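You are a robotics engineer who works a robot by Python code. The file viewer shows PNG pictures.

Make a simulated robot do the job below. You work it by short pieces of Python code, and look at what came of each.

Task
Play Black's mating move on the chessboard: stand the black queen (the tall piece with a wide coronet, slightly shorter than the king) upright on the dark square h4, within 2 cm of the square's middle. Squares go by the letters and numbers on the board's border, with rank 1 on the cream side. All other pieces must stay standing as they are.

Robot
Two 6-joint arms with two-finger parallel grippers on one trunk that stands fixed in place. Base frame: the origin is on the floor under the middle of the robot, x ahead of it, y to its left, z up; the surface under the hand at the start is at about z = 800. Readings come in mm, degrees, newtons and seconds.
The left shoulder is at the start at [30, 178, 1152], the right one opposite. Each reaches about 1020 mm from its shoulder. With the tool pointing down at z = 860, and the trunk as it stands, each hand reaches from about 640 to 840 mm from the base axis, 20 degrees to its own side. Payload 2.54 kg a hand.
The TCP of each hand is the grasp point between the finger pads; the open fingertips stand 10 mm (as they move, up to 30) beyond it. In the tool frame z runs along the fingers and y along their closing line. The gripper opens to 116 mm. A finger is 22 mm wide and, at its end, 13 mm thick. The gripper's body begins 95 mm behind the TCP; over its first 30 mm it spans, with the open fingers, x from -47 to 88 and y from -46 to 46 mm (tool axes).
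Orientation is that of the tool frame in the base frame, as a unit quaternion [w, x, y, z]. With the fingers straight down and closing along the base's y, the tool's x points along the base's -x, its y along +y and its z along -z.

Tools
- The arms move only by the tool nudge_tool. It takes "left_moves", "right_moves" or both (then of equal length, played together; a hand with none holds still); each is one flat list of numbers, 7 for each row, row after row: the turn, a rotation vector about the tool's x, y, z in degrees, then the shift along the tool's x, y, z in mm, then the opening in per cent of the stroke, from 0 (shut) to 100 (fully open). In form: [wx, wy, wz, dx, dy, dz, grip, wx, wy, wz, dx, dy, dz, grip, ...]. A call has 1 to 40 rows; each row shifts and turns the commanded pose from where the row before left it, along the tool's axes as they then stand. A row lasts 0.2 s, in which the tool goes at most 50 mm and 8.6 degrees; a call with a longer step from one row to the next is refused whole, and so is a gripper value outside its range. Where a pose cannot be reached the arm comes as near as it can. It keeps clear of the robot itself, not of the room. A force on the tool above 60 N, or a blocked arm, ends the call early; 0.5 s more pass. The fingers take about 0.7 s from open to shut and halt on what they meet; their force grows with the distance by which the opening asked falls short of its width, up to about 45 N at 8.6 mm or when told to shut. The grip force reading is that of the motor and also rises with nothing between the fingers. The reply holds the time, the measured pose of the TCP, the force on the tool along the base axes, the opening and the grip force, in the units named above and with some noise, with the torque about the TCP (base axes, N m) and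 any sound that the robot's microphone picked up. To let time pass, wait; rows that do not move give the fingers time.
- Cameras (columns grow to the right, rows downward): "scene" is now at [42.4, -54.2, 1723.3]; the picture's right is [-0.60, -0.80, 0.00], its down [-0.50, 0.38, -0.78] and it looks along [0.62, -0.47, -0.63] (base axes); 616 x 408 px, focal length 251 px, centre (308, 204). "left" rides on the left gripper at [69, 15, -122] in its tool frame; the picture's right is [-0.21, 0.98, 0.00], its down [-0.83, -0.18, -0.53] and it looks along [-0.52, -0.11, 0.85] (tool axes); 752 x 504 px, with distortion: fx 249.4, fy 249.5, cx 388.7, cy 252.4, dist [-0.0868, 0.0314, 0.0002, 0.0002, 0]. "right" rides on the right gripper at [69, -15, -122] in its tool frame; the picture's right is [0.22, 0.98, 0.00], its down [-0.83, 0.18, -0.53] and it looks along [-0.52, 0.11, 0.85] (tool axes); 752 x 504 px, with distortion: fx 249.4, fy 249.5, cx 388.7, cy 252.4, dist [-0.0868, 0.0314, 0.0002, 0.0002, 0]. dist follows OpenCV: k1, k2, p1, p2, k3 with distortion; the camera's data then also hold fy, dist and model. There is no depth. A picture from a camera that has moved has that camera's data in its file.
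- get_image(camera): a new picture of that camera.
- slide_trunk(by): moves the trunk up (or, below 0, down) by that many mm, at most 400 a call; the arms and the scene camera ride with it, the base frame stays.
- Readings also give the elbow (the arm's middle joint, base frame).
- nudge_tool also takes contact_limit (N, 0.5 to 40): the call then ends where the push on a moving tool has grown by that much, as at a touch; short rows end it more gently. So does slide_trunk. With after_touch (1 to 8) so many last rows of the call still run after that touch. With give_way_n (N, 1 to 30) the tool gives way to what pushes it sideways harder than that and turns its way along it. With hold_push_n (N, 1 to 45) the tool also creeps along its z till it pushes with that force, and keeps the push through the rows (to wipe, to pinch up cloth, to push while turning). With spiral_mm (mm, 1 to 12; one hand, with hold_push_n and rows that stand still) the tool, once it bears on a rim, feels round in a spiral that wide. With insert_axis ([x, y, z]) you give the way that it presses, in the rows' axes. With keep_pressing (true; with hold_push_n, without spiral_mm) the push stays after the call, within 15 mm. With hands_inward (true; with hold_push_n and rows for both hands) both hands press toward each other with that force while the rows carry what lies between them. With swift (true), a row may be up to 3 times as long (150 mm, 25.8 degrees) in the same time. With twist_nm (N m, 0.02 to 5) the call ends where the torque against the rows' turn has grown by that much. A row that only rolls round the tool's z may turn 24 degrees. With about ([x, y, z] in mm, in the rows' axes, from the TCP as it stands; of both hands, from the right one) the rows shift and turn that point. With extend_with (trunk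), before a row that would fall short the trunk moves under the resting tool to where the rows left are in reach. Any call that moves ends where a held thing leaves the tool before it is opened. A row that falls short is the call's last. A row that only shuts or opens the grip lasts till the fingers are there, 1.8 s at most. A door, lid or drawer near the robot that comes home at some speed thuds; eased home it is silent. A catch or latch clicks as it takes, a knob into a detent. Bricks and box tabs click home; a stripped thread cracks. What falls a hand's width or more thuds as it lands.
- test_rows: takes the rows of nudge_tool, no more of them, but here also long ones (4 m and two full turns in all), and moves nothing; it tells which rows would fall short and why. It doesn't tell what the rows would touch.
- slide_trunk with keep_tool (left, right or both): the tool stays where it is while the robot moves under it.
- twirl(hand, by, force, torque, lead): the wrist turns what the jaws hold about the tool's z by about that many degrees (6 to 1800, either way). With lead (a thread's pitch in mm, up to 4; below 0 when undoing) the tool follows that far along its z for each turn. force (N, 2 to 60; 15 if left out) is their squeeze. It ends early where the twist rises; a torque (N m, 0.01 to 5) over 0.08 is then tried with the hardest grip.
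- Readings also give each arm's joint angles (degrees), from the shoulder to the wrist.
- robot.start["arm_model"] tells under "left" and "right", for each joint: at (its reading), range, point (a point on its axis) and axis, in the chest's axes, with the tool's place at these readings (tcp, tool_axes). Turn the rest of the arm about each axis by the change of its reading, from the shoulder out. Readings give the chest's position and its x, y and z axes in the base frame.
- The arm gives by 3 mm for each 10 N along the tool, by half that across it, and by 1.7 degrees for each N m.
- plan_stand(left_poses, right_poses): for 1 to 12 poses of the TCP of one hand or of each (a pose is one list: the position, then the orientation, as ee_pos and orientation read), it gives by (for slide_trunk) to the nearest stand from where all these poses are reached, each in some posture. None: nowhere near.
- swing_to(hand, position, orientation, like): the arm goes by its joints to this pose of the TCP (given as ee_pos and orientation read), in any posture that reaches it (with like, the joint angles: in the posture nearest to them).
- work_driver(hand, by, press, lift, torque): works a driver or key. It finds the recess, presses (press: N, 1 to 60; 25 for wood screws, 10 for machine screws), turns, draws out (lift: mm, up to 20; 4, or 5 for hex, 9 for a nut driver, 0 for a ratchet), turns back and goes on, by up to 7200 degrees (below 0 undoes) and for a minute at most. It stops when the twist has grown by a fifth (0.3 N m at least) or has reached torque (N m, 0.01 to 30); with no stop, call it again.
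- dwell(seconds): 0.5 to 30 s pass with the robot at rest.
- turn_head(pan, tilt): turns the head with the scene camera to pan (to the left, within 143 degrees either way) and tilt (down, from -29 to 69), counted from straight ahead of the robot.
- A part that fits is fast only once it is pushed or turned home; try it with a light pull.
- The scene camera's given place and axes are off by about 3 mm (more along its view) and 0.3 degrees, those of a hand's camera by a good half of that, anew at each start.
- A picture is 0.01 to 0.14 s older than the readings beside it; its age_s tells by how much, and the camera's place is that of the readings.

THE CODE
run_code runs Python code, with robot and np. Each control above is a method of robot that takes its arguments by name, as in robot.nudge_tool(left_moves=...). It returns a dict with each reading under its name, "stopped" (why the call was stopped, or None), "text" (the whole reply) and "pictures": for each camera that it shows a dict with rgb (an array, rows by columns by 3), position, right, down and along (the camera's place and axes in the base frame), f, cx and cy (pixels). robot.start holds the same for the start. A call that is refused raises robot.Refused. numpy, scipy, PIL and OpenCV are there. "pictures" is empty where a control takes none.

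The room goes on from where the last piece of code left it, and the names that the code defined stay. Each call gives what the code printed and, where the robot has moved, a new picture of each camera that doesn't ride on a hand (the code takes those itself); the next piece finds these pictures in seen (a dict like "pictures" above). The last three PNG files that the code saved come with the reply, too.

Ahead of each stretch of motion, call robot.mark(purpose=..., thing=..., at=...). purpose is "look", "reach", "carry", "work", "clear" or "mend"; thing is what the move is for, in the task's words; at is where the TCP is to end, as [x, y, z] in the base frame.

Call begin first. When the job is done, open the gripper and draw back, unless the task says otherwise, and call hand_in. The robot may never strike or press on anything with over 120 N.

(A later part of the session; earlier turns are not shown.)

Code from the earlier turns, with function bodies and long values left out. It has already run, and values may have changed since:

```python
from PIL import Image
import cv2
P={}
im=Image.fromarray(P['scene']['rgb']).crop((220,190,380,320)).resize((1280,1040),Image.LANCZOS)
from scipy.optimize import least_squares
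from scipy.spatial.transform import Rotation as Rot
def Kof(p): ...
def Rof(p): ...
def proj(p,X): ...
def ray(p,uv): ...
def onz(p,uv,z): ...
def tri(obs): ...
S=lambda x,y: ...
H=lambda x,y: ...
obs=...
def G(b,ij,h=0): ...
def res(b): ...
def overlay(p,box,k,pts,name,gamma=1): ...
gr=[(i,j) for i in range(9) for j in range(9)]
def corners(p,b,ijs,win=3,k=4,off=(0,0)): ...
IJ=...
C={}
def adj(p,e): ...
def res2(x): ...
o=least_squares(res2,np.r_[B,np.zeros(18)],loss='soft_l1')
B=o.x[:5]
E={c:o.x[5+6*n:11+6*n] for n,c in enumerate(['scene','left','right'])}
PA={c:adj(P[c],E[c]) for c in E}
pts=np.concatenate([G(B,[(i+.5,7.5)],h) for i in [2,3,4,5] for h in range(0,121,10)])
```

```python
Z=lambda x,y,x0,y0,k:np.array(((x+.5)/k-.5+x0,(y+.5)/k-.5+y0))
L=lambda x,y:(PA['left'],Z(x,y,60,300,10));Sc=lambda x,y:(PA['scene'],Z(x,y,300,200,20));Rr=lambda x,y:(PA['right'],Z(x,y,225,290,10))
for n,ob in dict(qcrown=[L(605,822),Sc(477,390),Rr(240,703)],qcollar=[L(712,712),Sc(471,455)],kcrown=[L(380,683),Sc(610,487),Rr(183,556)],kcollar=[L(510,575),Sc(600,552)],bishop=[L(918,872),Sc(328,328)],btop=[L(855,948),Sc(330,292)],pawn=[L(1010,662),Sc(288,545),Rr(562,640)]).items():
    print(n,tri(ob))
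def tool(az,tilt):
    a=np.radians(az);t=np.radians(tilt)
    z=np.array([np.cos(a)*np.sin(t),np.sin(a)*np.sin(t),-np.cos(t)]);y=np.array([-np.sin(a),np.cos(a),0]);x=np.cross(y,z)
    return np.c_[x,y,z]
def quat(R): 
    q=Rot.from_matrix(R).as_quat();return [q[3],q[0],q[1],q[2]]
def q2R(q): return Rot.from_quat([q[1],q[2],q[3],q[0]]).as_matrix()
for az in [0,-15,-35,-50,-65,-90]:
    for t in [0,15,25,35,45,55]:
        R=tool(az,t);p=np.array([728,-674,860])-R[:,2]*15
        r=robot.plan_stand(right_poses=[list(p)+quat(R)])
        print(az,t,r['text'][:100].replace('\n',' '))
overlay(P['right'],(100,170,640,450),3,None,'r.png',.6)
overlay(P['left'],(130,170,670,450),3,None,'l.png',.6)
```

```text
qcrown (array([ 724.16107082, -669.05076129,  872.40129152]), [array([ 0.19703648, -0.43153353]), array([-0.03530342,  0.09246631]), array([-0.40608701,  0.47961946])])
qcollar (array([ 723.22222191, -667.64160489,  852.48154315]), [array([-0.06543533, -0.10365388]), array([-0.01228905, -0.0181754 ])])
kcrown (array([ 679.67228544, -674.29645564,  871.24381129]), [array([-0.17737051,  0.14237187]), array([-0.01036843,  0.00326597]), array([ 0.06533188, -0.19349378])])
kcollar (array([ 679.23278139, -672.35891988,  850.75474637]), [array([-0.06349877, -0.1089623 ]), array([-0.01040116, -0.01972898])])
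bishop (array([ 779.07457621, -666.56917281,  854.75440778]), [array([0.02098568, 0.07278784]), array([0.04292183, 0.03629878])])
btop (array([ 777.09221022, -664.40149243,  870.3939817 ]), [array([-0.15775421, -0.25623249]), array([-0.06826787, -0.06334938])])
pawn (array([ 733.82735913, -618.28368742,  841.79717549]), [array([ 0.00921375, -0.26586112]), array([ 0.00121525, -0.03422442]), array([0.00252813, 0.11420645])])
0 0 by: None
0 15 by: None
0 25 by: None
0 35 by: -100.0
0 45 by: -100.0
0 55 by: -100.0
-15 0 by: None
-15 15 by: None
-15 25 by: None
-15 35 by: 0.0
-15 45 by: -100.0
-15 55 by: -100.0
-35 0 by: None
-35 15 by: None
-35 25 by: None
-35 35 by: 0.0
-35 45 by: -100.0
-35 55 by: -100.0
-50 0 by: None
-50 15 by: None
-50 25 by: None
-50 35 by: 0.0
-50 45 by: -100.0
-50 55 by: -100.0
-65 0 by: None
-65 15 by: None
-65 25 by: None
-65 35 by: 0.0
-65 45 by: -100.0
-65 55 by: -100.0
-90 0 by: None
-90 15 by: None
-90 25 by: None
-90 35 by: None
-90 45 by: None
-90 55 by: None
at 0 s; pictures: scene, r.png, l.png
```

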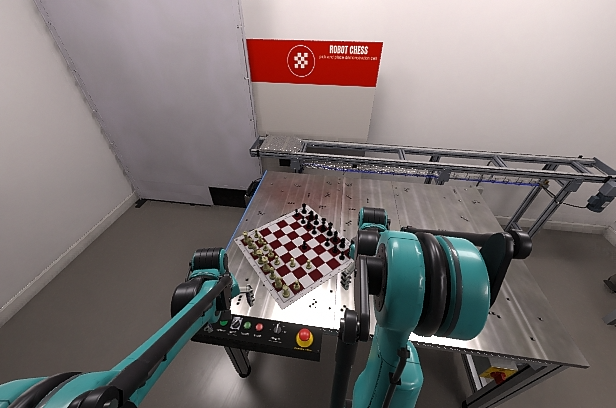

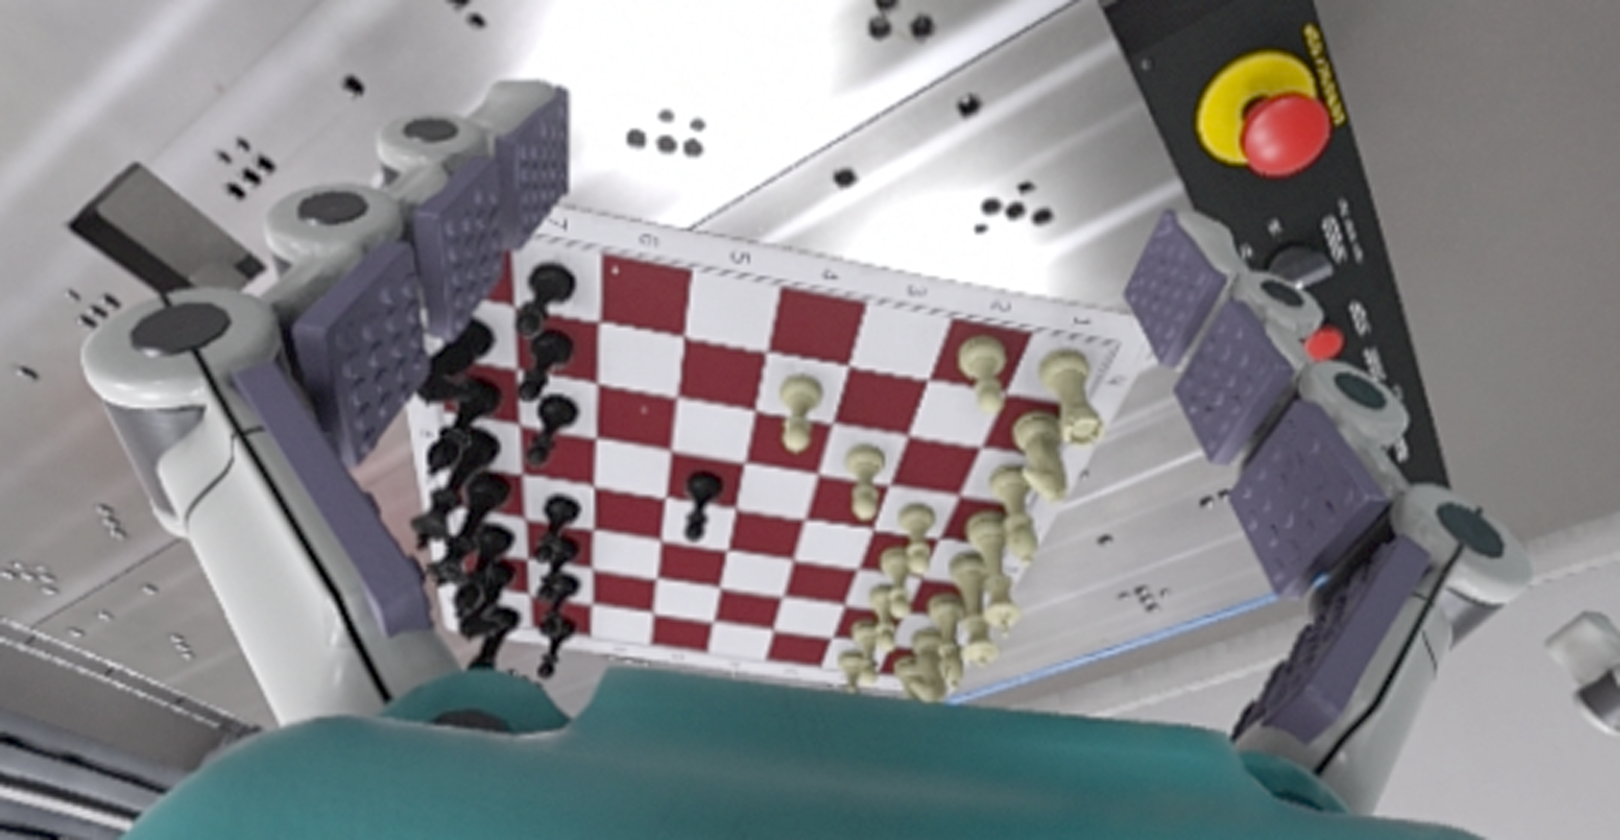

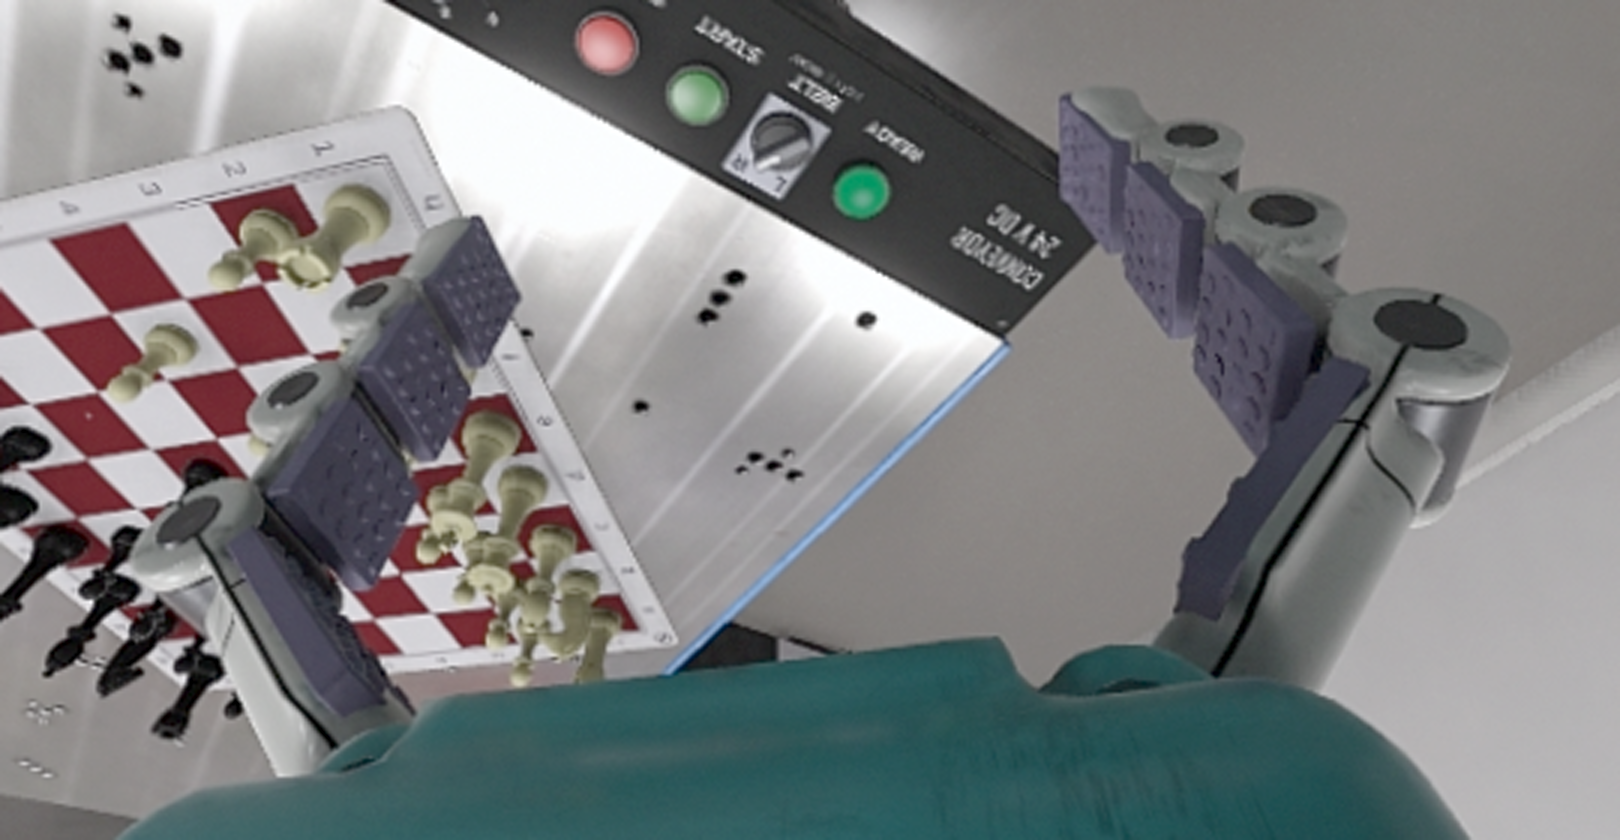

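```python
st=robot.start
def intool(p,pos,q):
    R=q2R(q);t=dict(p);t['position']=R.T@(p['position']-np.array(pos))
    for k in ['right','down','along']: t[k]=R.T@p[k]
    return t
TL=intool(P['left'],st['left_ee_pos'],st['left_orientation']);TR=intool(P['right'],st['right_ee_pos'],st['right_orientation'])
print(TL['position'],TR['position'])
f=lambda r,l:tri([(TR,Z(*r,100,170,3)),(TL,Z(*l,130,170,3))])
for n,(r,l) in dict(j1m=((180,328),(190,518)),j2m=((332,209),(293,388)),j3m=((432,129),(367,297)),j1p=((1472,530),(1420,323)),j2p=((1360,392),(1283,210)),j3p=((1282,293),(1192,135)),
  tipm_xp=((566,90),(478,217)),tipm_xm=((568,195),(520,296)),tipp_xp=((1168,212),(1062,97)),tipp_xm=((1125,293),(1061,195)),
  padm_xp=((512,143),(436,272)),padm_xm=((520,250),(483,366)),padp_xp=((1220,275),(1115,147)),padp_xm=((1165,365),(1110,250))).items():
    X,e=f(r,l);print(n,X.round(1),np.round(e,1).tolist())
def rows_for(p0,R0,way):
    # way: list of (p,R,grip) poses, one per row
    out=[]
    for p,R,g in way:
        w=np.degrees(Rot.from_matrix(R0.T@R).as_rotvec());d=R0.T@(np.array(p)-p0)
        out+=list(map(float,w))+list(map(float,d))+[float(g)];p0=np.array(p,float);R0=R
    return out
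p0=np.array(st['right_ee_pos']);R0=q2R(st['right_orientation'])
for az in [0,-10,-20,-35,-50,-65,-75]:
    for t in [27,30,33,36,40]:
        R=tool(az,t);p=np.array([724,-669,862])-R[:,2]*15
        r=robot.test_rows(right_moves=rows_for(p0,R0,[(p-R[:,2]*60,R,40),(p,R,40),(p+[0,0,50],R,40),(p+[0,0,100],R,40)]))
        print(az,t,r['text'][:330].replace('\n',' '))
```

```text
[  68.1          15.74536875 -122.66875463] [  69.8         -14.65577044 -122.12955577]
j1m [  6.8 -76.9 -62.4] [[-0.4, 1.0], [0.0, -0.9]]
j2m [  9.  -73.6 -39.9] [[-0.5, 2.0], [-0.2, -1.8]]
j3m [ 11.3 -70.5 -18.9] [[-0.4, 3.2], [-0.7, -2.8]]
j1p [ 20.6  60.3 -75.5] [[-0.1, 1.0], [-0.3, -1.1]]
j2p [ 19.3  61.2 -53.6] [[-0.3, 1.6], [-0.4, -1.9]]
j3p [ 18.5  61.7 -31.2] [[-0.5, 2.2], [-0.4, -2.5]]
tipm_xp [ 11.2 -57.8   4.5] [[-0.3, 3.0], [-0.8, -2.6]]
tipm_xm [ -9.6 -57.2   4.6] [[-0.3, 1.3], [-0.2, -1.2]]
tipp_xp [16.9 51.8 -7.4] [[-0.5, 2.2], [-0.4, -2.4]]
tipp_xm [-1.4 51.1 -7.6] [[-0.4, 2.2], [-0.5, -2.3]]
padm_xp [  8.6 -60.9 -11.8] [[-0.2, 1.2], [-0.2, -1.1]]
padm_xm [ -9.8 -58.4 -16.5] [[-0.4, 2.4], [-0.4, -2.2]]
padp_xp [ 18.1  51.9 -29.3] [[-0.5, 2.8], [-0.6, -3.1]]
padp_xm [ -1.3  52.5 -27.1] [[-0.2, 1.3], [-0.2, -1.4]]
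0 27 every row is in reach
0 30 every row is in reach
0 33 every row is in reach
0 36 every row is in reach
0 40 every row is in reach
-10 27 every row is in reach
-10 30 every row is in reach
-10 33 every row is in reach
-10 36 every row is in reach
-10 40 every row is in reach
-20 27 every row is in reach
-20 30 every row is in reach
-20 33 every row is in reach
-20 36 every row is in reach
-20 40 every row is in reach
-35 27 every row is in reach
-35 30 every row is in reach
-35 33 every row is in reach
-35 36 every row is in reach
-35 40 every row is in reach
-50 27 every row is in reach
-50 30 every row is in reach
-50 33 every row is in reach
-50 36 every row is in reach
-50 40 every row is in reach
-65 27 every row is in reach
-65 30 every row is in reach
-65 33 every row is in reach
-65 36 every row is in reach
-65 40 every row is in reach
-75 27 every row is in reach
-75 30 every row is in reach
-75 33 every row is in reach
-75 36 every row is in reach
-75 40 every row is in reach
at 0 s; pictures: scene
```

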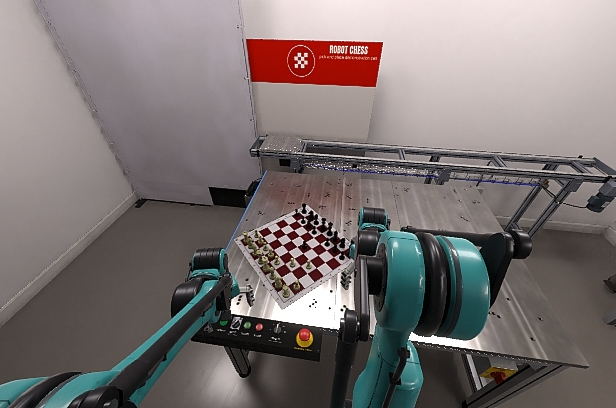

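```python
for az in [0,-20,-35,-75,-90]:
    for t in [0,10,15,20,24,30,35]:
        R=tool(az,t);p=np.array([724,-669,862])-R[:,2]*15
        r=robot.test_rows(right_moves=rows_for(p0,R0,[(p-R[:,2]*60,R,40),(p,R,40),(p+[0,0,50],R,40),(p+[0,0,100],R,40)]))
        print(az,t,r['text'][:330].replace('\n',' '))
```

```text
0 0 right hand would fall short: row 1, 2, 3, 4 (row 1: joint 2 at its end (1 is at the shoulder); short by 72.0 mm and 0.0 degrees; no clear posture reaches the last pose from here; with extend_with the robot looks for a place from which the rows are in reach)
0 10 right hand would fall short: row 1, 2, 3, 4 (row 1: joint 2 at its end (1 is at the shoulder); short by 28.0 mm and 1.0 degrees; no clear posture reaches the last pose from here; it does with the tool turned by [0.0, -30.0, 0.0] degrees about the base axes; with extend_with the robot looks for a place from which the rows are in 
0 15 right hand would fall short: row 1, 2, 3, 4 (row 1: joint 2 at its end (1 is at the shoulder); short by 4.0 mm and 0.0 degrees; no clear posture reaches the last pose from here; it does with the tool turned by [0.0, -30.0, 0.0] degrees about the base axes; with extend_with the robot looks for a place from which the rows are in r
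0 20 right hand would fall short: row 2 (row 2: joint 2 at its end (1 is at the shoulder); short by 17.0 mm and 0.0 degrees; another posture of the arm reaches the last pose; with extend_with the robot looks for a place from which the rows are in reach)
0 24 every row is in reach
0 30 every row is in reach
0 35 every row is in reach
-20 0 right hand would fall short: row 1, 2, 3, 4 (row 1: joint 2 at its end (1 is at the shoulder); short by 72.0 mm and 3.0 degrees; no clear posture reaches the last pose from here; with extend_with the robot looks for a place from which the rows are in reach)
-20 10 right hand would fall short: row 1, 2, 3, 4 (row 1: joint 2 at its end (1 is at the shoulder); short by 18.0 mm and 1.0 degrees; no clear posture reaches the last pose from here; it does with the tool turned by [-10.0, -28.0, 0.0] degrees about the base axes; with extend_with the robot looks for a place from which the rows are i
-20 15 right hand would fall short: row 2, 3, 4 (row 2: joint 2 at its end (1 is at the shoulder); short by 28.0 mm and 0.0 degrees; no clear posture reaches the last pose from here; it does with the tool turned by [-10.0, -28.0, 0.0] degrees about the base axes; with extend_with the robot looks for a place from which the rows are in r
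-20 20 every row is in reach
-20 24 every row is in reach
-20 30 every row is in reach
-20 35 every row is in reach
-35 0 right hand would fall short: row 1, 2, 3, 4 (row 1: joint 2 at its end (1 is at the shoulder); short by 72.0 mm and 6.0 degrees; no clear posture reaches the last pose from here; with extend_with the robot looks for a place from which the rows are in reach)
-35 10 right hand would fall short: row 1, 2, 3, 4 (row 1: joint 2 at its end (1 is at the shoulder); short by 14.0 mm and 1.0 degrees; no clear posture reaches the last pose from here; it does with the tool turned by [-17.0, -25.0, 0.0] degrees about the base axes; with extend_with the robot looks for a place from which the rows are i
-35 15 right hand would fall short: row 2 (row 2: joint 2 at its end (1 is at the shoulder); short by 21.0 mm and 0.0 degrees; no clear posture reaches the last pose from here; it does with the tool turned by [-9.0, -12.0, 0.0] degrees about the base axes; with extend_with the robot looks for a place from which the rows are in reach)
-35 20 every row is in reach
-35 24 every row is in reach
-35 30 every row is in reach
-35 35 every row is in reach
-75 0 right hand would fall short: row 1, 2, 3, 4 (row 1: joint 2 at its end (1 is at the shoulder); short by 72.0 mm and 12.0 degrees; no clear posture reaches the last pose from here; with extend_with the robot looks for a place from which the rows are in reach)
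-75 10 right hand would fall short: row 1, 2, 3, 4 (row 1: joint 2 at its end (1 is at the shoulder); short by 29.0 mm and 5.0 degrees; no clear posture reaches the last pose from here; it does with the tool turned by [-15.0, -26.0, 4.0] degrees about the base axes; with extend_with the robot looks for a place from which the rows are i
-75 15 right hand would fall short: row 1, 2, 3, 4 (row 1: joint 2 at its end (1 is at the shoulder); short by 8.0 mm and 1.0 degrees; no clear posture reaches the last pose from here; it does with the tool turned by [-15.0, -25.0, 6.0] degrees about the base axes; with extend_with the robot looks for a place from which the rows are in
-75 20 right hand would fall short: row 2, 3, 4 (row 2: joint 2 at its end (1 is at the shoulder); short by 28.0 mm and 0.0 degrees; no clear posture reaches the last pose from here; it does with the tool turned by [-8.0, -12.0, 4.0] degrees about the base axes; with extend_with the robot looks for a place from which the rows are in re
-75 24 right hand would fall short: row 2 (row 2: joint 2 at its end (1 is at the shoulder); short by 5.0 mm and 0.0 degrees; another posture of the arm reaches the last pose; with extend_with the robot looks for a place from which the rows are in reach)
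-75 30 every row is in reach
-75 35 every row is in reach
-90 0 right hand would fall short: row 1, 2, 3, 4 (row 1: joint 2 at its end (1 is at the shoulder); short by 72.0 mm and 14.0 degrees; no clear posture reaches the last pose from here; with extend_with the robot looks for a place from which the rows are in reach)
-90 10 right hand would fall short: row 1, 2, 3, 4 (row 1: joint 2 at its end (1 is at the shoulder); short by 39.0 mm and 8.0 degrees; no clear posture reaches the last pose from here; it does with the tool turned by [-21.0, -21.0, 4.0] degrees about the base axes; with extend_with the robot looks for a place from which the rows are i
-90 15 right hand would fall short: row 1, 2, 3, 4 (row 1: joint 2 at its end (1 is at the shoulder); short by 25.0 mm and 5.0 degrees; no clear posture reaches the last pose from here; it does with the tool turned by [0.0, -29.0, 8.0] degrees about the base axes; with extend_with the robot looks for a place from which the rows are in 
-90 20 right hand would fall short: row 1, 2, 3, 4 (row 1: joint 2 at its end (1 is at the shoulder); short by 11.0 mm and 2.0 degrees; no clear posture reaches the last pose from here; it does with the tool turned by [0.0, -28.0, 10.0] degrees about the base axes; with extend_with the robot looks for a place from which the rows are in
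-90 24 right hand would fall short: row 2, 3, 4 (row 2: joint 2 at its end (1 is at the shoulder); short by 61.0 mm and 0.0 degrees; no clear posture reaches the last pose from here; it does with the tool turned by [0.0, -27.0, 12.0] degrees about the base axes; with extend_with the robot looks for a place from which the rows are in re
-90 30 right hand would fall short: row 2, 3 (row 2: joint 2 at its end (1 is at the shoulder); short by 36.0 mm and 0.0 degrees; another posture of the arm reaches the last pose; with extend_with the robot looks for a place from which the rows are in reach)
-90 35 right hand would fall short: row 2 (row 2: joint 2 at its end (1 is at the shoulder); short by 21.0 mm and 0.0 degrees; another posture of the arm reaches the last pose; with extend_with the robot looks for a place from which the rows are in reach)
at 0 s; pictures: scene
```

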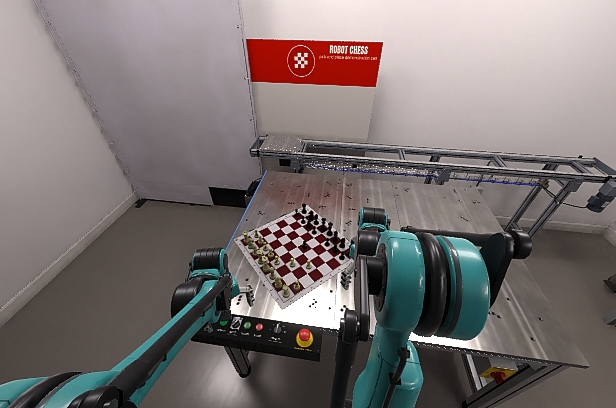

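```python
RG=tool(-10,28)
crown=np.array([724.,-669.,870.])
def ease(pa,Ra,ga,pb,Rb,gb,n):
    w=Rot.from_matrix(Ra.T@Rb).as_rotvec();out=[]
    for i in range(1,n+1):
        s=(1-np.cos(np.pi*i/n))/2
        out.append((pa+(pb-pa)*s,Ra@Rot.from_rotvec(w*s).as_matrix(),ga+(gb-ga)*min(1,i/(n*.75))))
    return out
pre=crown-RG[:,2]*85
rows=rows_for(p0,R0,ease(p0,R0,100,pre,RG,40,16))
h4=G(B,[(7.5,3.5)],68)[0]
t=robot.test_rows(right_moves=rows+rows_for(pre,RG,[(crown-RG[:,2]*5,RG,40),(crown+[0,0,110],RG,40),(h4+[0,0,110],RG,40),(h4,RG,40),(h4-RG[:,2]*140,RG,40)]));print(t['text'])
def show(r):
    print({k:r[k] for k in r if k.startswith('right') or k in('stopped','time_s','chest position','chest axes')})
if 'every row' in t['text']:
    robot.mark(purpose='reach',thing='black queen',at=[float(v) for v in crown-RG[:,2]*10])
    r=robot.nudge_tool(right_moves=rows);print(r['text'])
    cmd=pre.copy()
    r1=robot.get_image(camera='right');p1=r1['pictures']['right'];print(pre,quat(RG))
    overlay(p1,(0,0,752,504),2,np.r_[G(B,gr),[crown]],'r.png',.6)
    overlay(p1,(270,170,510,370),6,np.r_[G(B,gr),[crown]],'r2.png',.6)
```

```text
every row is in reach
time_s: 4.6
left_ee_pos: [473.7, -96.0, 994.6]
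left_orientation: [-0.001, 0.0, 1.0, 0.001]
left_ft_force: [-0.8, 0.1, -0.2]
left_moment: [-0.01, 0.01, 0.0]
left_width: 116.3
left_gripper_force: 0.0
left_joint angles: [-31.7, 29.3, 0.0, 131.7, 0.0, 89.9, 31.7]
left_elbow: [177.4, 90.3, 1459.4]
right_ee_pos: [682.2, -662.3, 946.4]
right_orientation: [0.241, 0.084, 0.967, -0.021]
right_ft_force: [0.3, 0.4, 0.3]
right_moment: [0.03, 0.01, 0.01]
right_width: 45.9
right_gripper_force: 0.1
right_joint angles: [40.7, 62.9, 0.0, 116.4, 15.2, 66.1, -34.1]
right_elbow: [267.5, -384.0, 1308.7]
right joints allow a turn about the tool's z of: [200.0, -130.0]
trunk travel left (down, up): [-200.0, 340.0]
chest position: [2.9, -2.9, 1150.8]
chest axes: [[1.0, 0.0, -0.0032], [0.0, 1.0, 0.0022], [0.0032, -0.0022, 1.0]]
head pan, tilt: [-37.0, 39.0]
[ 684.70116504 -662.07055509  945.05054539] [np.float64(0.24100130974869377), np.float64(0.0845668447084629), np.float64(0.9666034580972273), np.float64(-0.021084882497910455)]
at 5 s; pictures: scene, r.png, r2.png
```

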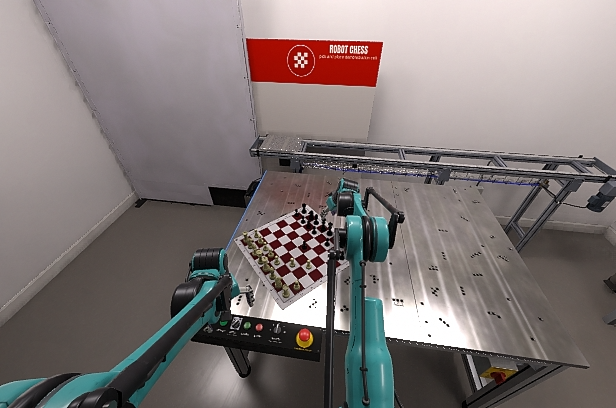

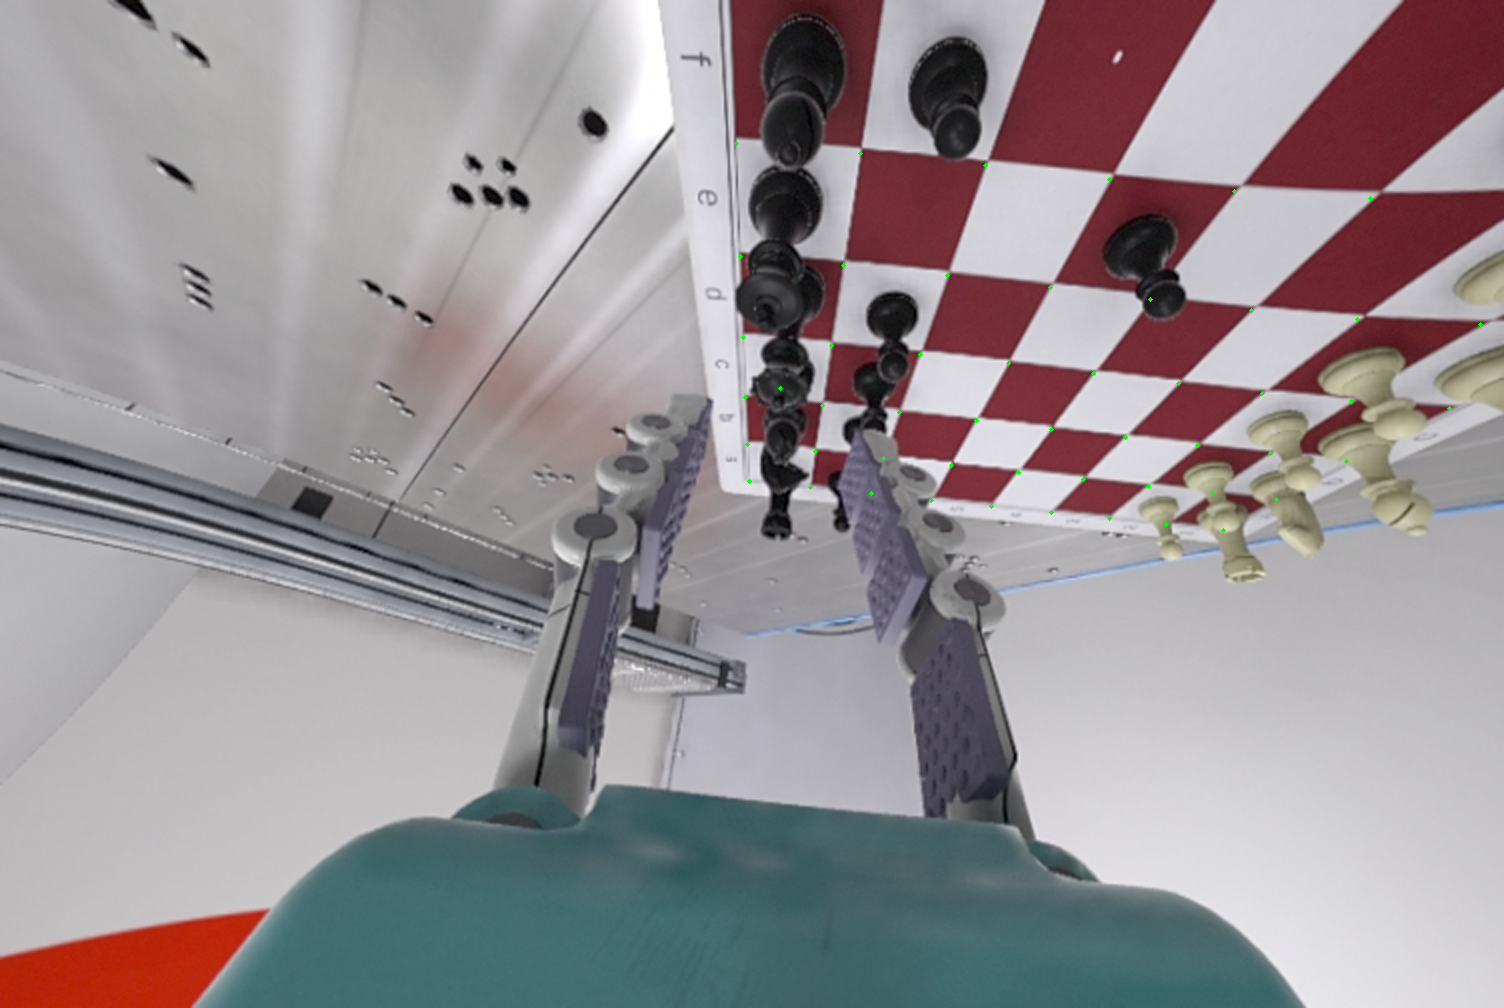

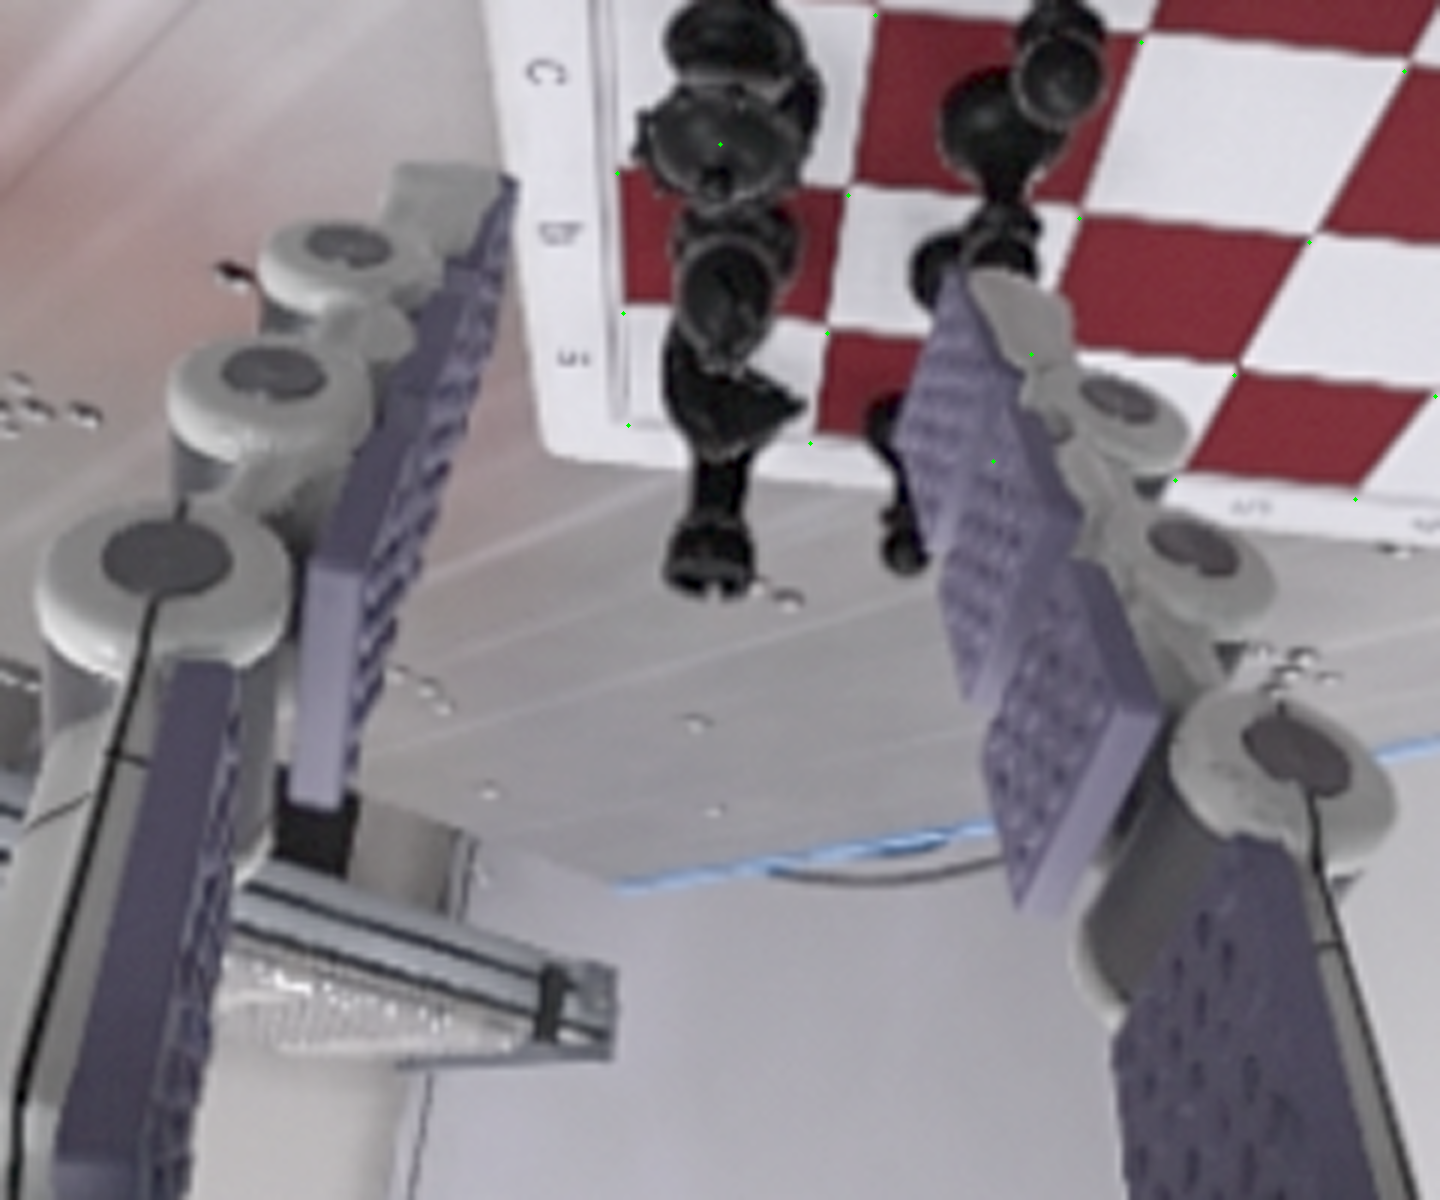

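```python
IJ1=[(5,7),(5,6),(5,5),(5,4),(5,3),(4,7),(4,6),(4,5),(4,3),(4,2),(3,7),(3,6),(3,5),(3,4),(3,3),(3,2),(2,7),(2,6),(2,5),(2,4),(2,3),(2,2),(1,7),(1,5),(1,4),(1,3),(1,2)]
c1,d=corners(p1,B,IJ1,win=4,off=(1.5,-1.5));print(d.round(1).tolist())
T1=intool(p1,r1['right_ee_pos'],r1['right_orientation']) if 'right_ee_pos' in r1 else intool(p1,r['right_ee_pos'],r['right_orientation'])
print(T1['position'],T1['along'],TR['position'],TR['along'])
A=lambda x,y:Z(x,y,100,170,3);Bq=lambda x,y:Z(x,y,270,170,6)
J0=[(A(180,328),A(1472,530)),(A(332,209),A(1360,392)),(A(432,129),A(1282,293))]
J1=[(Bq(167,558),Bq(1296,756)),(Bq(274,373),Bq(1194,545)),(Bq(347,245),Bq(1120,400))]
def res3(x,full=False):
    r=[];b=x[:5]
    for n,c in enumerate(['scene','left','right']):
        e=x[5+6*n:11+6*n]
        r.append(((proj(adj(P[c],e),G(b,IJ[c]))-C[c])/.2).ravel())
        s=1 if c=='scene' else .6
        r.append(e/(s*np.array([.3,.3,.3,3,3,4])))
    e=x[17:23];e2=x[23:29]
    r.append(((proj(adj(p1,e+e2),G(b,IJ1))-c1)/.2).ravel());r.append(e2/np.array([.1,.1,.1,.7,.7,.7]))
    xj,yo=x[29:31];zs=x[31:34];dz=x[34]
    rr=[]
    for T,J,w,dd in[(TR,J0,116.1,0),(T1,J1,45.9,dz)]:
        for k in range(3):
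            for s,uv in zip((-1,1),J[k]):
                rr.append((proj(adj(T,e),[xj,s*(w/2+yo+x[35+k]),zs[k]+dd])[0]-uv)/.5)
    r+=rr;r.append(x[35:38]/2)
    if full: print(np.round(np.array(rr)*.5,1).tolist())
    return np.concatenate(r)
o3=least_squares(res3,np.r_[o.x,np.zeros(6),11,12,-65,-42,-20,15,0,0,0],loss='cauchy');x=o3.x;res3(x,True)
print(x.round(2));print(np.sqrt(np.diag(np.linalg.inv(o3.jac.T@o3.jac))).round(2))
B2=x[:5];ER=x[17:23];PA={c:adj(P[c],x[5+6*n:11+6*n]) for n,c in enumerate(['scene','left','right'])};p1a=adj(p1,ER+x[23:29])
print((proj(p1a,G(B2,IJ1))-c1).round(1).tolist())
print('crown',tri([L(605,822),Sc(477,390),(p1a,Bq(722,143))]))
print('finial',tri([L(566,858),(p1a,Bq(716,183))]))
print('collar',tri([L(712,712),Sc(471,455),(p1a,Bq(735,40))]))
Ta=adj(T1,ER)
def ony(T,uv,y):
    v=ray(T,[uv])[0];return T['position']+v*(y-T['position'][1])/v[1]
for uv in [(955,268),(893,440),(1015,390),(935,553),(1060,520),(970,700),(1125,710),(1020,910)]: print(uv,ony(Ta,Bq(*uv),23).round(1))
overlay(p1,(355,115,435,235),10,None,'r2.png',.45)
```

```text
[[-1.2, -1.2], [-0.3, -1.2], [0.6, -1.2], [1.7, -1.4], [3.7, -1.9], [-1.2, -0.9], [-0.6, -0.5], [0.0, -0.6], [1.3, -0.6], [2.2, -0.4], [-1.4, -0.2], [-0.7, -0.2], [-0.5, -0.3], [-0.2, -0.1], [0.4, -0.2], [0.8, 0.1], [-1.5, -0.1], [-1.2, 0.2], [-0.6, -0.1], [-0.7, 0.5], [-0.1, -0.0], [0.1, 0.5], [-1.4, 0.4], [-0.8, -0.1], [-0.7, 0.2], [-0.6, 0.4], [-0.4, 0.4]]
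[  68.30167478  -15.83407717 -122.13866391] [-0.52034165  0.11602155  0.84604487] [  69.8         -14.65577044 -122.12955577] [-0.5205      0.11350757  0.84632871]
[[0.0, 0.0], [-0.5, -0.0], [-0.1, 0.0], [0.1, -0.1], [-0.2, 0.4], [0.0, 0.0], [-0.1, -0.0], [6.1, 0.6], [0.5, -0.3], [4.6, 0.8], [1.1, -0.8], [3.5, -0.3]]
[ 9.0862e+02 -2.9859e+02  8.0366e+02  3.1300e+00  4.9960e+01  3.8000e-01
 -2.9000e-01  2.1000e-01  8.0000e-02 -7.6000e-01  2.3100e+00 -1.8000e-01
  1.2000e-01 -3.2000e-01  1.1100e+00 -7.2000e-01 -4.7400e+00  3.3000e-01
  1.4000e-01 -0.0000e+00 -5.1000e-01 -4.5000e-01 -6.1000e-01  6.0000e-02
  8.0000e-02 -2.0000e-02  3.2000e-01 -9.0000e-02  8.0000e-02  1.2080e+01
  1.4260e+01 -6.7390e+01 -4.3130e+01 -1.8280e+01  1.7890e+01  6.3000e-01
 -5.0000e-02 -5.7000e-01]
[2.23 1.12 2.37 0.   0.15 0.14 0.13 0.16 2.74 3.   3.18 0.11 0.11 0.12
 1.64 1.67 1.99 0.07 0.08 0.06 0.39 1.43 1.78 0.09 0.09 0.06 0.8  0.64
 0.68 1.45 1.36 1.85 1.9  2.01 0.38 1.27 1.27 1.28]
[[0.1, -0.2], [-0.0, -0.2], [-0.0, -0.2], [0.1, -0.1], [0.0, 0.0], [0.0, 0.3], [-0.1, -0.0], [-0.2, 0.1], [-0.2, 0.3], [0.0, -0.1], [0.1, -0.0], [-0.1, 0.0], [-0.0, 0.2], [0.1, 0.1], [-0.2, 0.3], [-0.1, -0.0], [0.2, 0.2], [0.2, -0.2], [-0.1, 0.2], [0.2, -0.4], [-0.2, 0.2], [-0.0, -0.2], [0.2, -0.3], [-0.1, 0.3], [-0.0, 0.1], [0.1, -0.2], [0.1, -0.0]]
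crown (array([ 722.11974986, -669.67047804,  874.00479417]), [array([-0.11822565, -0.28896388]), array([-0.01777415,  0.11474347]), array([-0.32516458,  1.06348889])])
finial (array([ 721.98905609, -669.53971636,  880.82266645]), [array([-0.00042052, -0.1639024 ]), array([0.01542648, 0.31099912])])
collar (array([ 721.97806181, -669.42270651,  852.78623669]), [array([ 0.08795371, -0.31354953]), array([0.07078009, 0.00878848]), array([0.16031946, 0.71817299])])
(955, 268) [ 9.9 23.  27.3]
(893, 440) [-13.6  23.   29.6]
(1015, 390) [12.9 23.  -5.7]
(935, 553) [-9.2 23.  -0. ]
(1060, 520) [ 12.8  23.  -26.5]
(970, 700) [ -8.5  23.  -23.3]
(1125, 710) [ 12.7  23.  -48.7]
(1020, 910) [ -7.7  23.  -47.7]
at 5 s; pictures: r2.png
```

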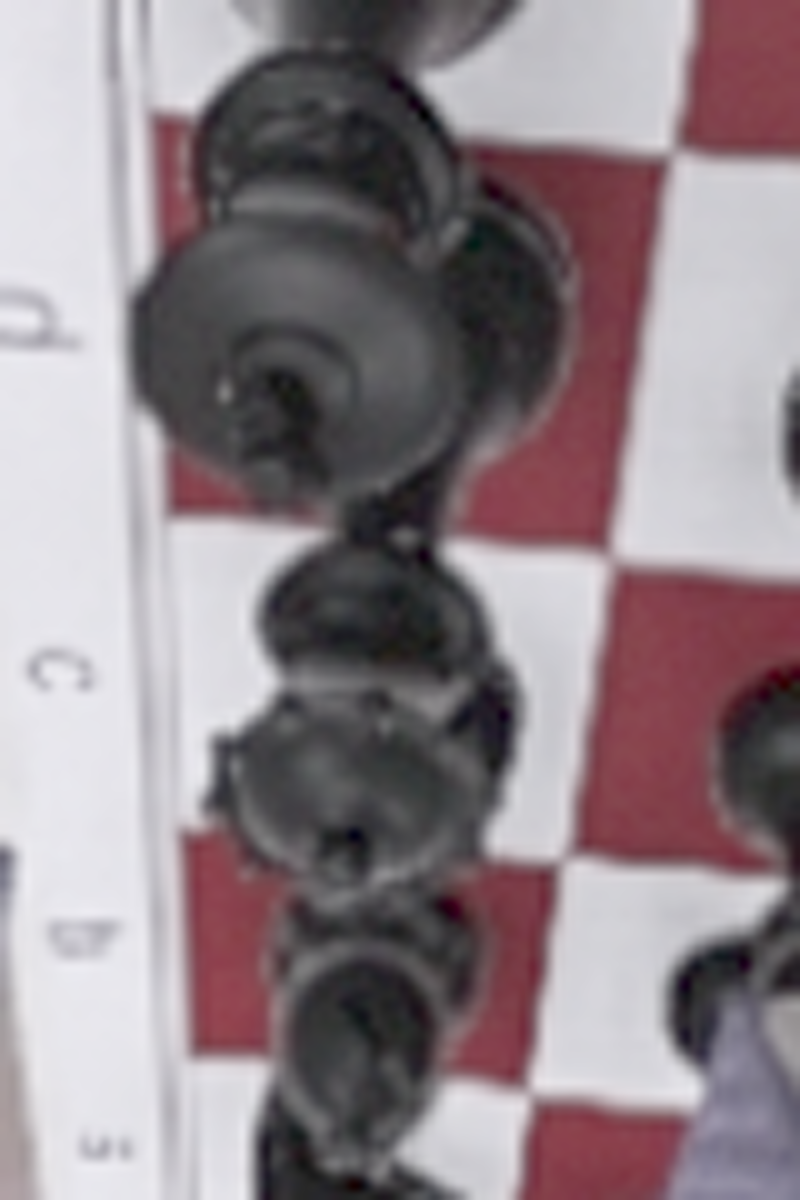

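```python
def look(n=6):
    rs=[robot.get_image(camera='right') for _ in range(n)]
    p=dict(rs[-1]['pictures']['right'])
    p['rgb']=np.mean([q['pictures']['right']['rgb'] for q in rs],0).astype(np.uint8)
    cp=np.array([q['pictures']['right']['position'] for q in rs]);p['position']=cp.mean(0)
    print('cam',cp.mean(0),cp.std(0),list(rs[-1].keys())[:6])
    return p
CAM=np.array([69,-15.2,-122.3])
Rm=q2R(r['right_orientation']);tcp=p1['position']-Rm@CAM;print(tcp,r['right_ee_pos'])
tcp=(tcp+np.array(r['right_ee_pos']))/2
crown=np.array([722.2,-669.5,872.])
grasp=crown-RG@np.array([-1,0,12.]);print(grasp)
rows=rows_for(tcp,RG,ease(tcp,RG,40,grasp,RG,40,7))
robot.mark(purpose='reach',thing='black queen',at=[float(v) for v in grasp])
r=robot.nudge_tool(right_moves=rows);show(r)
p2=robot.get_image(camera='right')['pictures']['right'];print(p2['position']-q2R(r['right_orientation'])@CAM)
p2a=adj(p2,ER)
overlay(p2a,(0,0,752,504),2,np.r_[G(B2,gr),[crown]],'r.png',.6)
overlay(p2a,(270,130,510,330),6,np.r_[G(B2,gr),[crown]],'r2.png',.5)
```

```text
[ 682.77263625 -663.04395988  946.58534487] [682.2, -662.3, 946.4]
[ 715.78239555 -668.36840318  882.12589955]
{'stopped': None, 'time_s': 6.4, 'right_ee_pos': [716.6, -666.8, 882.0], 'right_orientation': [0.24, 0.083, 0.967, -0.019], 'right_ft_force': [-0.4, 0.2, 0.9], 'right_moment': [-0.02, 0.01, 0.01], 'right_width': 45.9, 'right_gripper_force': 0.1, 'right_joint angles': [39.4, 75.0, 0.0, 115.3, 14.8, 65.9, -32.7], 'right_elbow': [292.1, -395.0, 1246.1], "right joints allow a turn about the tool's z of": [200.0, -140.0], 'chest position': [3.0, -3.0, 1150.8], 'chest axes': [[1.0, 0.0, -0.0033], [0.0, 1.0, 0.0023], [0.0033, -0.0023, 1.0]]}
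[ 715.76316405 -667.53482792  881.57179018]
Traceback (most recent call last):
  File "code9", line 18, in <module>
    overlay(p2a,(0,0,752,504),2,np.r_[G(B2,gr),[crown]],'r.png',.6)
    ~~~~~~~^^^^^^^^^^^^^^^^^^^^^^^^^^^^^^^^^^^^^^^^^^^^^^^^^^^^^^^^
  File "code2", line 44, in overlay
    cv2.circle(a,(int(round((u-x0+.5)*k-.5)),int(round((v-y0+.5)*k-.5))),2,(0,255,0),-1)
    ~~~~~~~~~~^^^^^^^^^^^^^^^^^^^^^^^^^^^^^^^^^^^^^^^^^^^^^^^^^^^^^^^^^^^^^^^^^^^^^^^^^^
cv2.error: OpenCV(4.12.0) :-1: error: (-5:Bad argument) in function 'circle'
> Overload resolution failed:
>  - Can't parse 'center'. Sequence item with index 1 has a wrong type
>  - Can't parse 'center'. Sequence item with index 1 has a wrong type
at 6 s; pictures: scene
```

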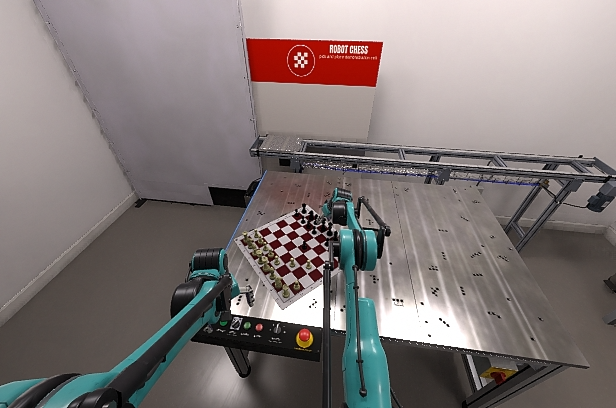

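```python
def overlay(p,box,k,pts,name,gamma=1):
    x0,y0,x1,y1=box
    a=p['rgb'][y0:y1,x0:x1]
    a=(255*(a/255.)**gamma).astype(np.uint8)
    a=cv2.resize(a,None,fx=k,fy=k,interpolation=cv2.INTER_CUBIC)
    if pts is not None:
        for u,v in proj(p,pts):
            if abs(u)<2000 and abs(v)<2000: cv2.circle(a,(int(round((u-x0+.5)*k-.5)),int(round((v-y0+.5)*k-.5))),2,(0,255,0),-1)
    Image.fromarray(a).save(name)
overlay(p2a,(0,0,752,504),2,np.r_[G(B2,gr),[crown]],'r.png',.6)
overlay(p2a,(270,130,510,330),6,np.r_[G(B2,gr),[crown]],'r2.png',.5)
```

```text
at 6 s; pictures: r.png, r2.png
```

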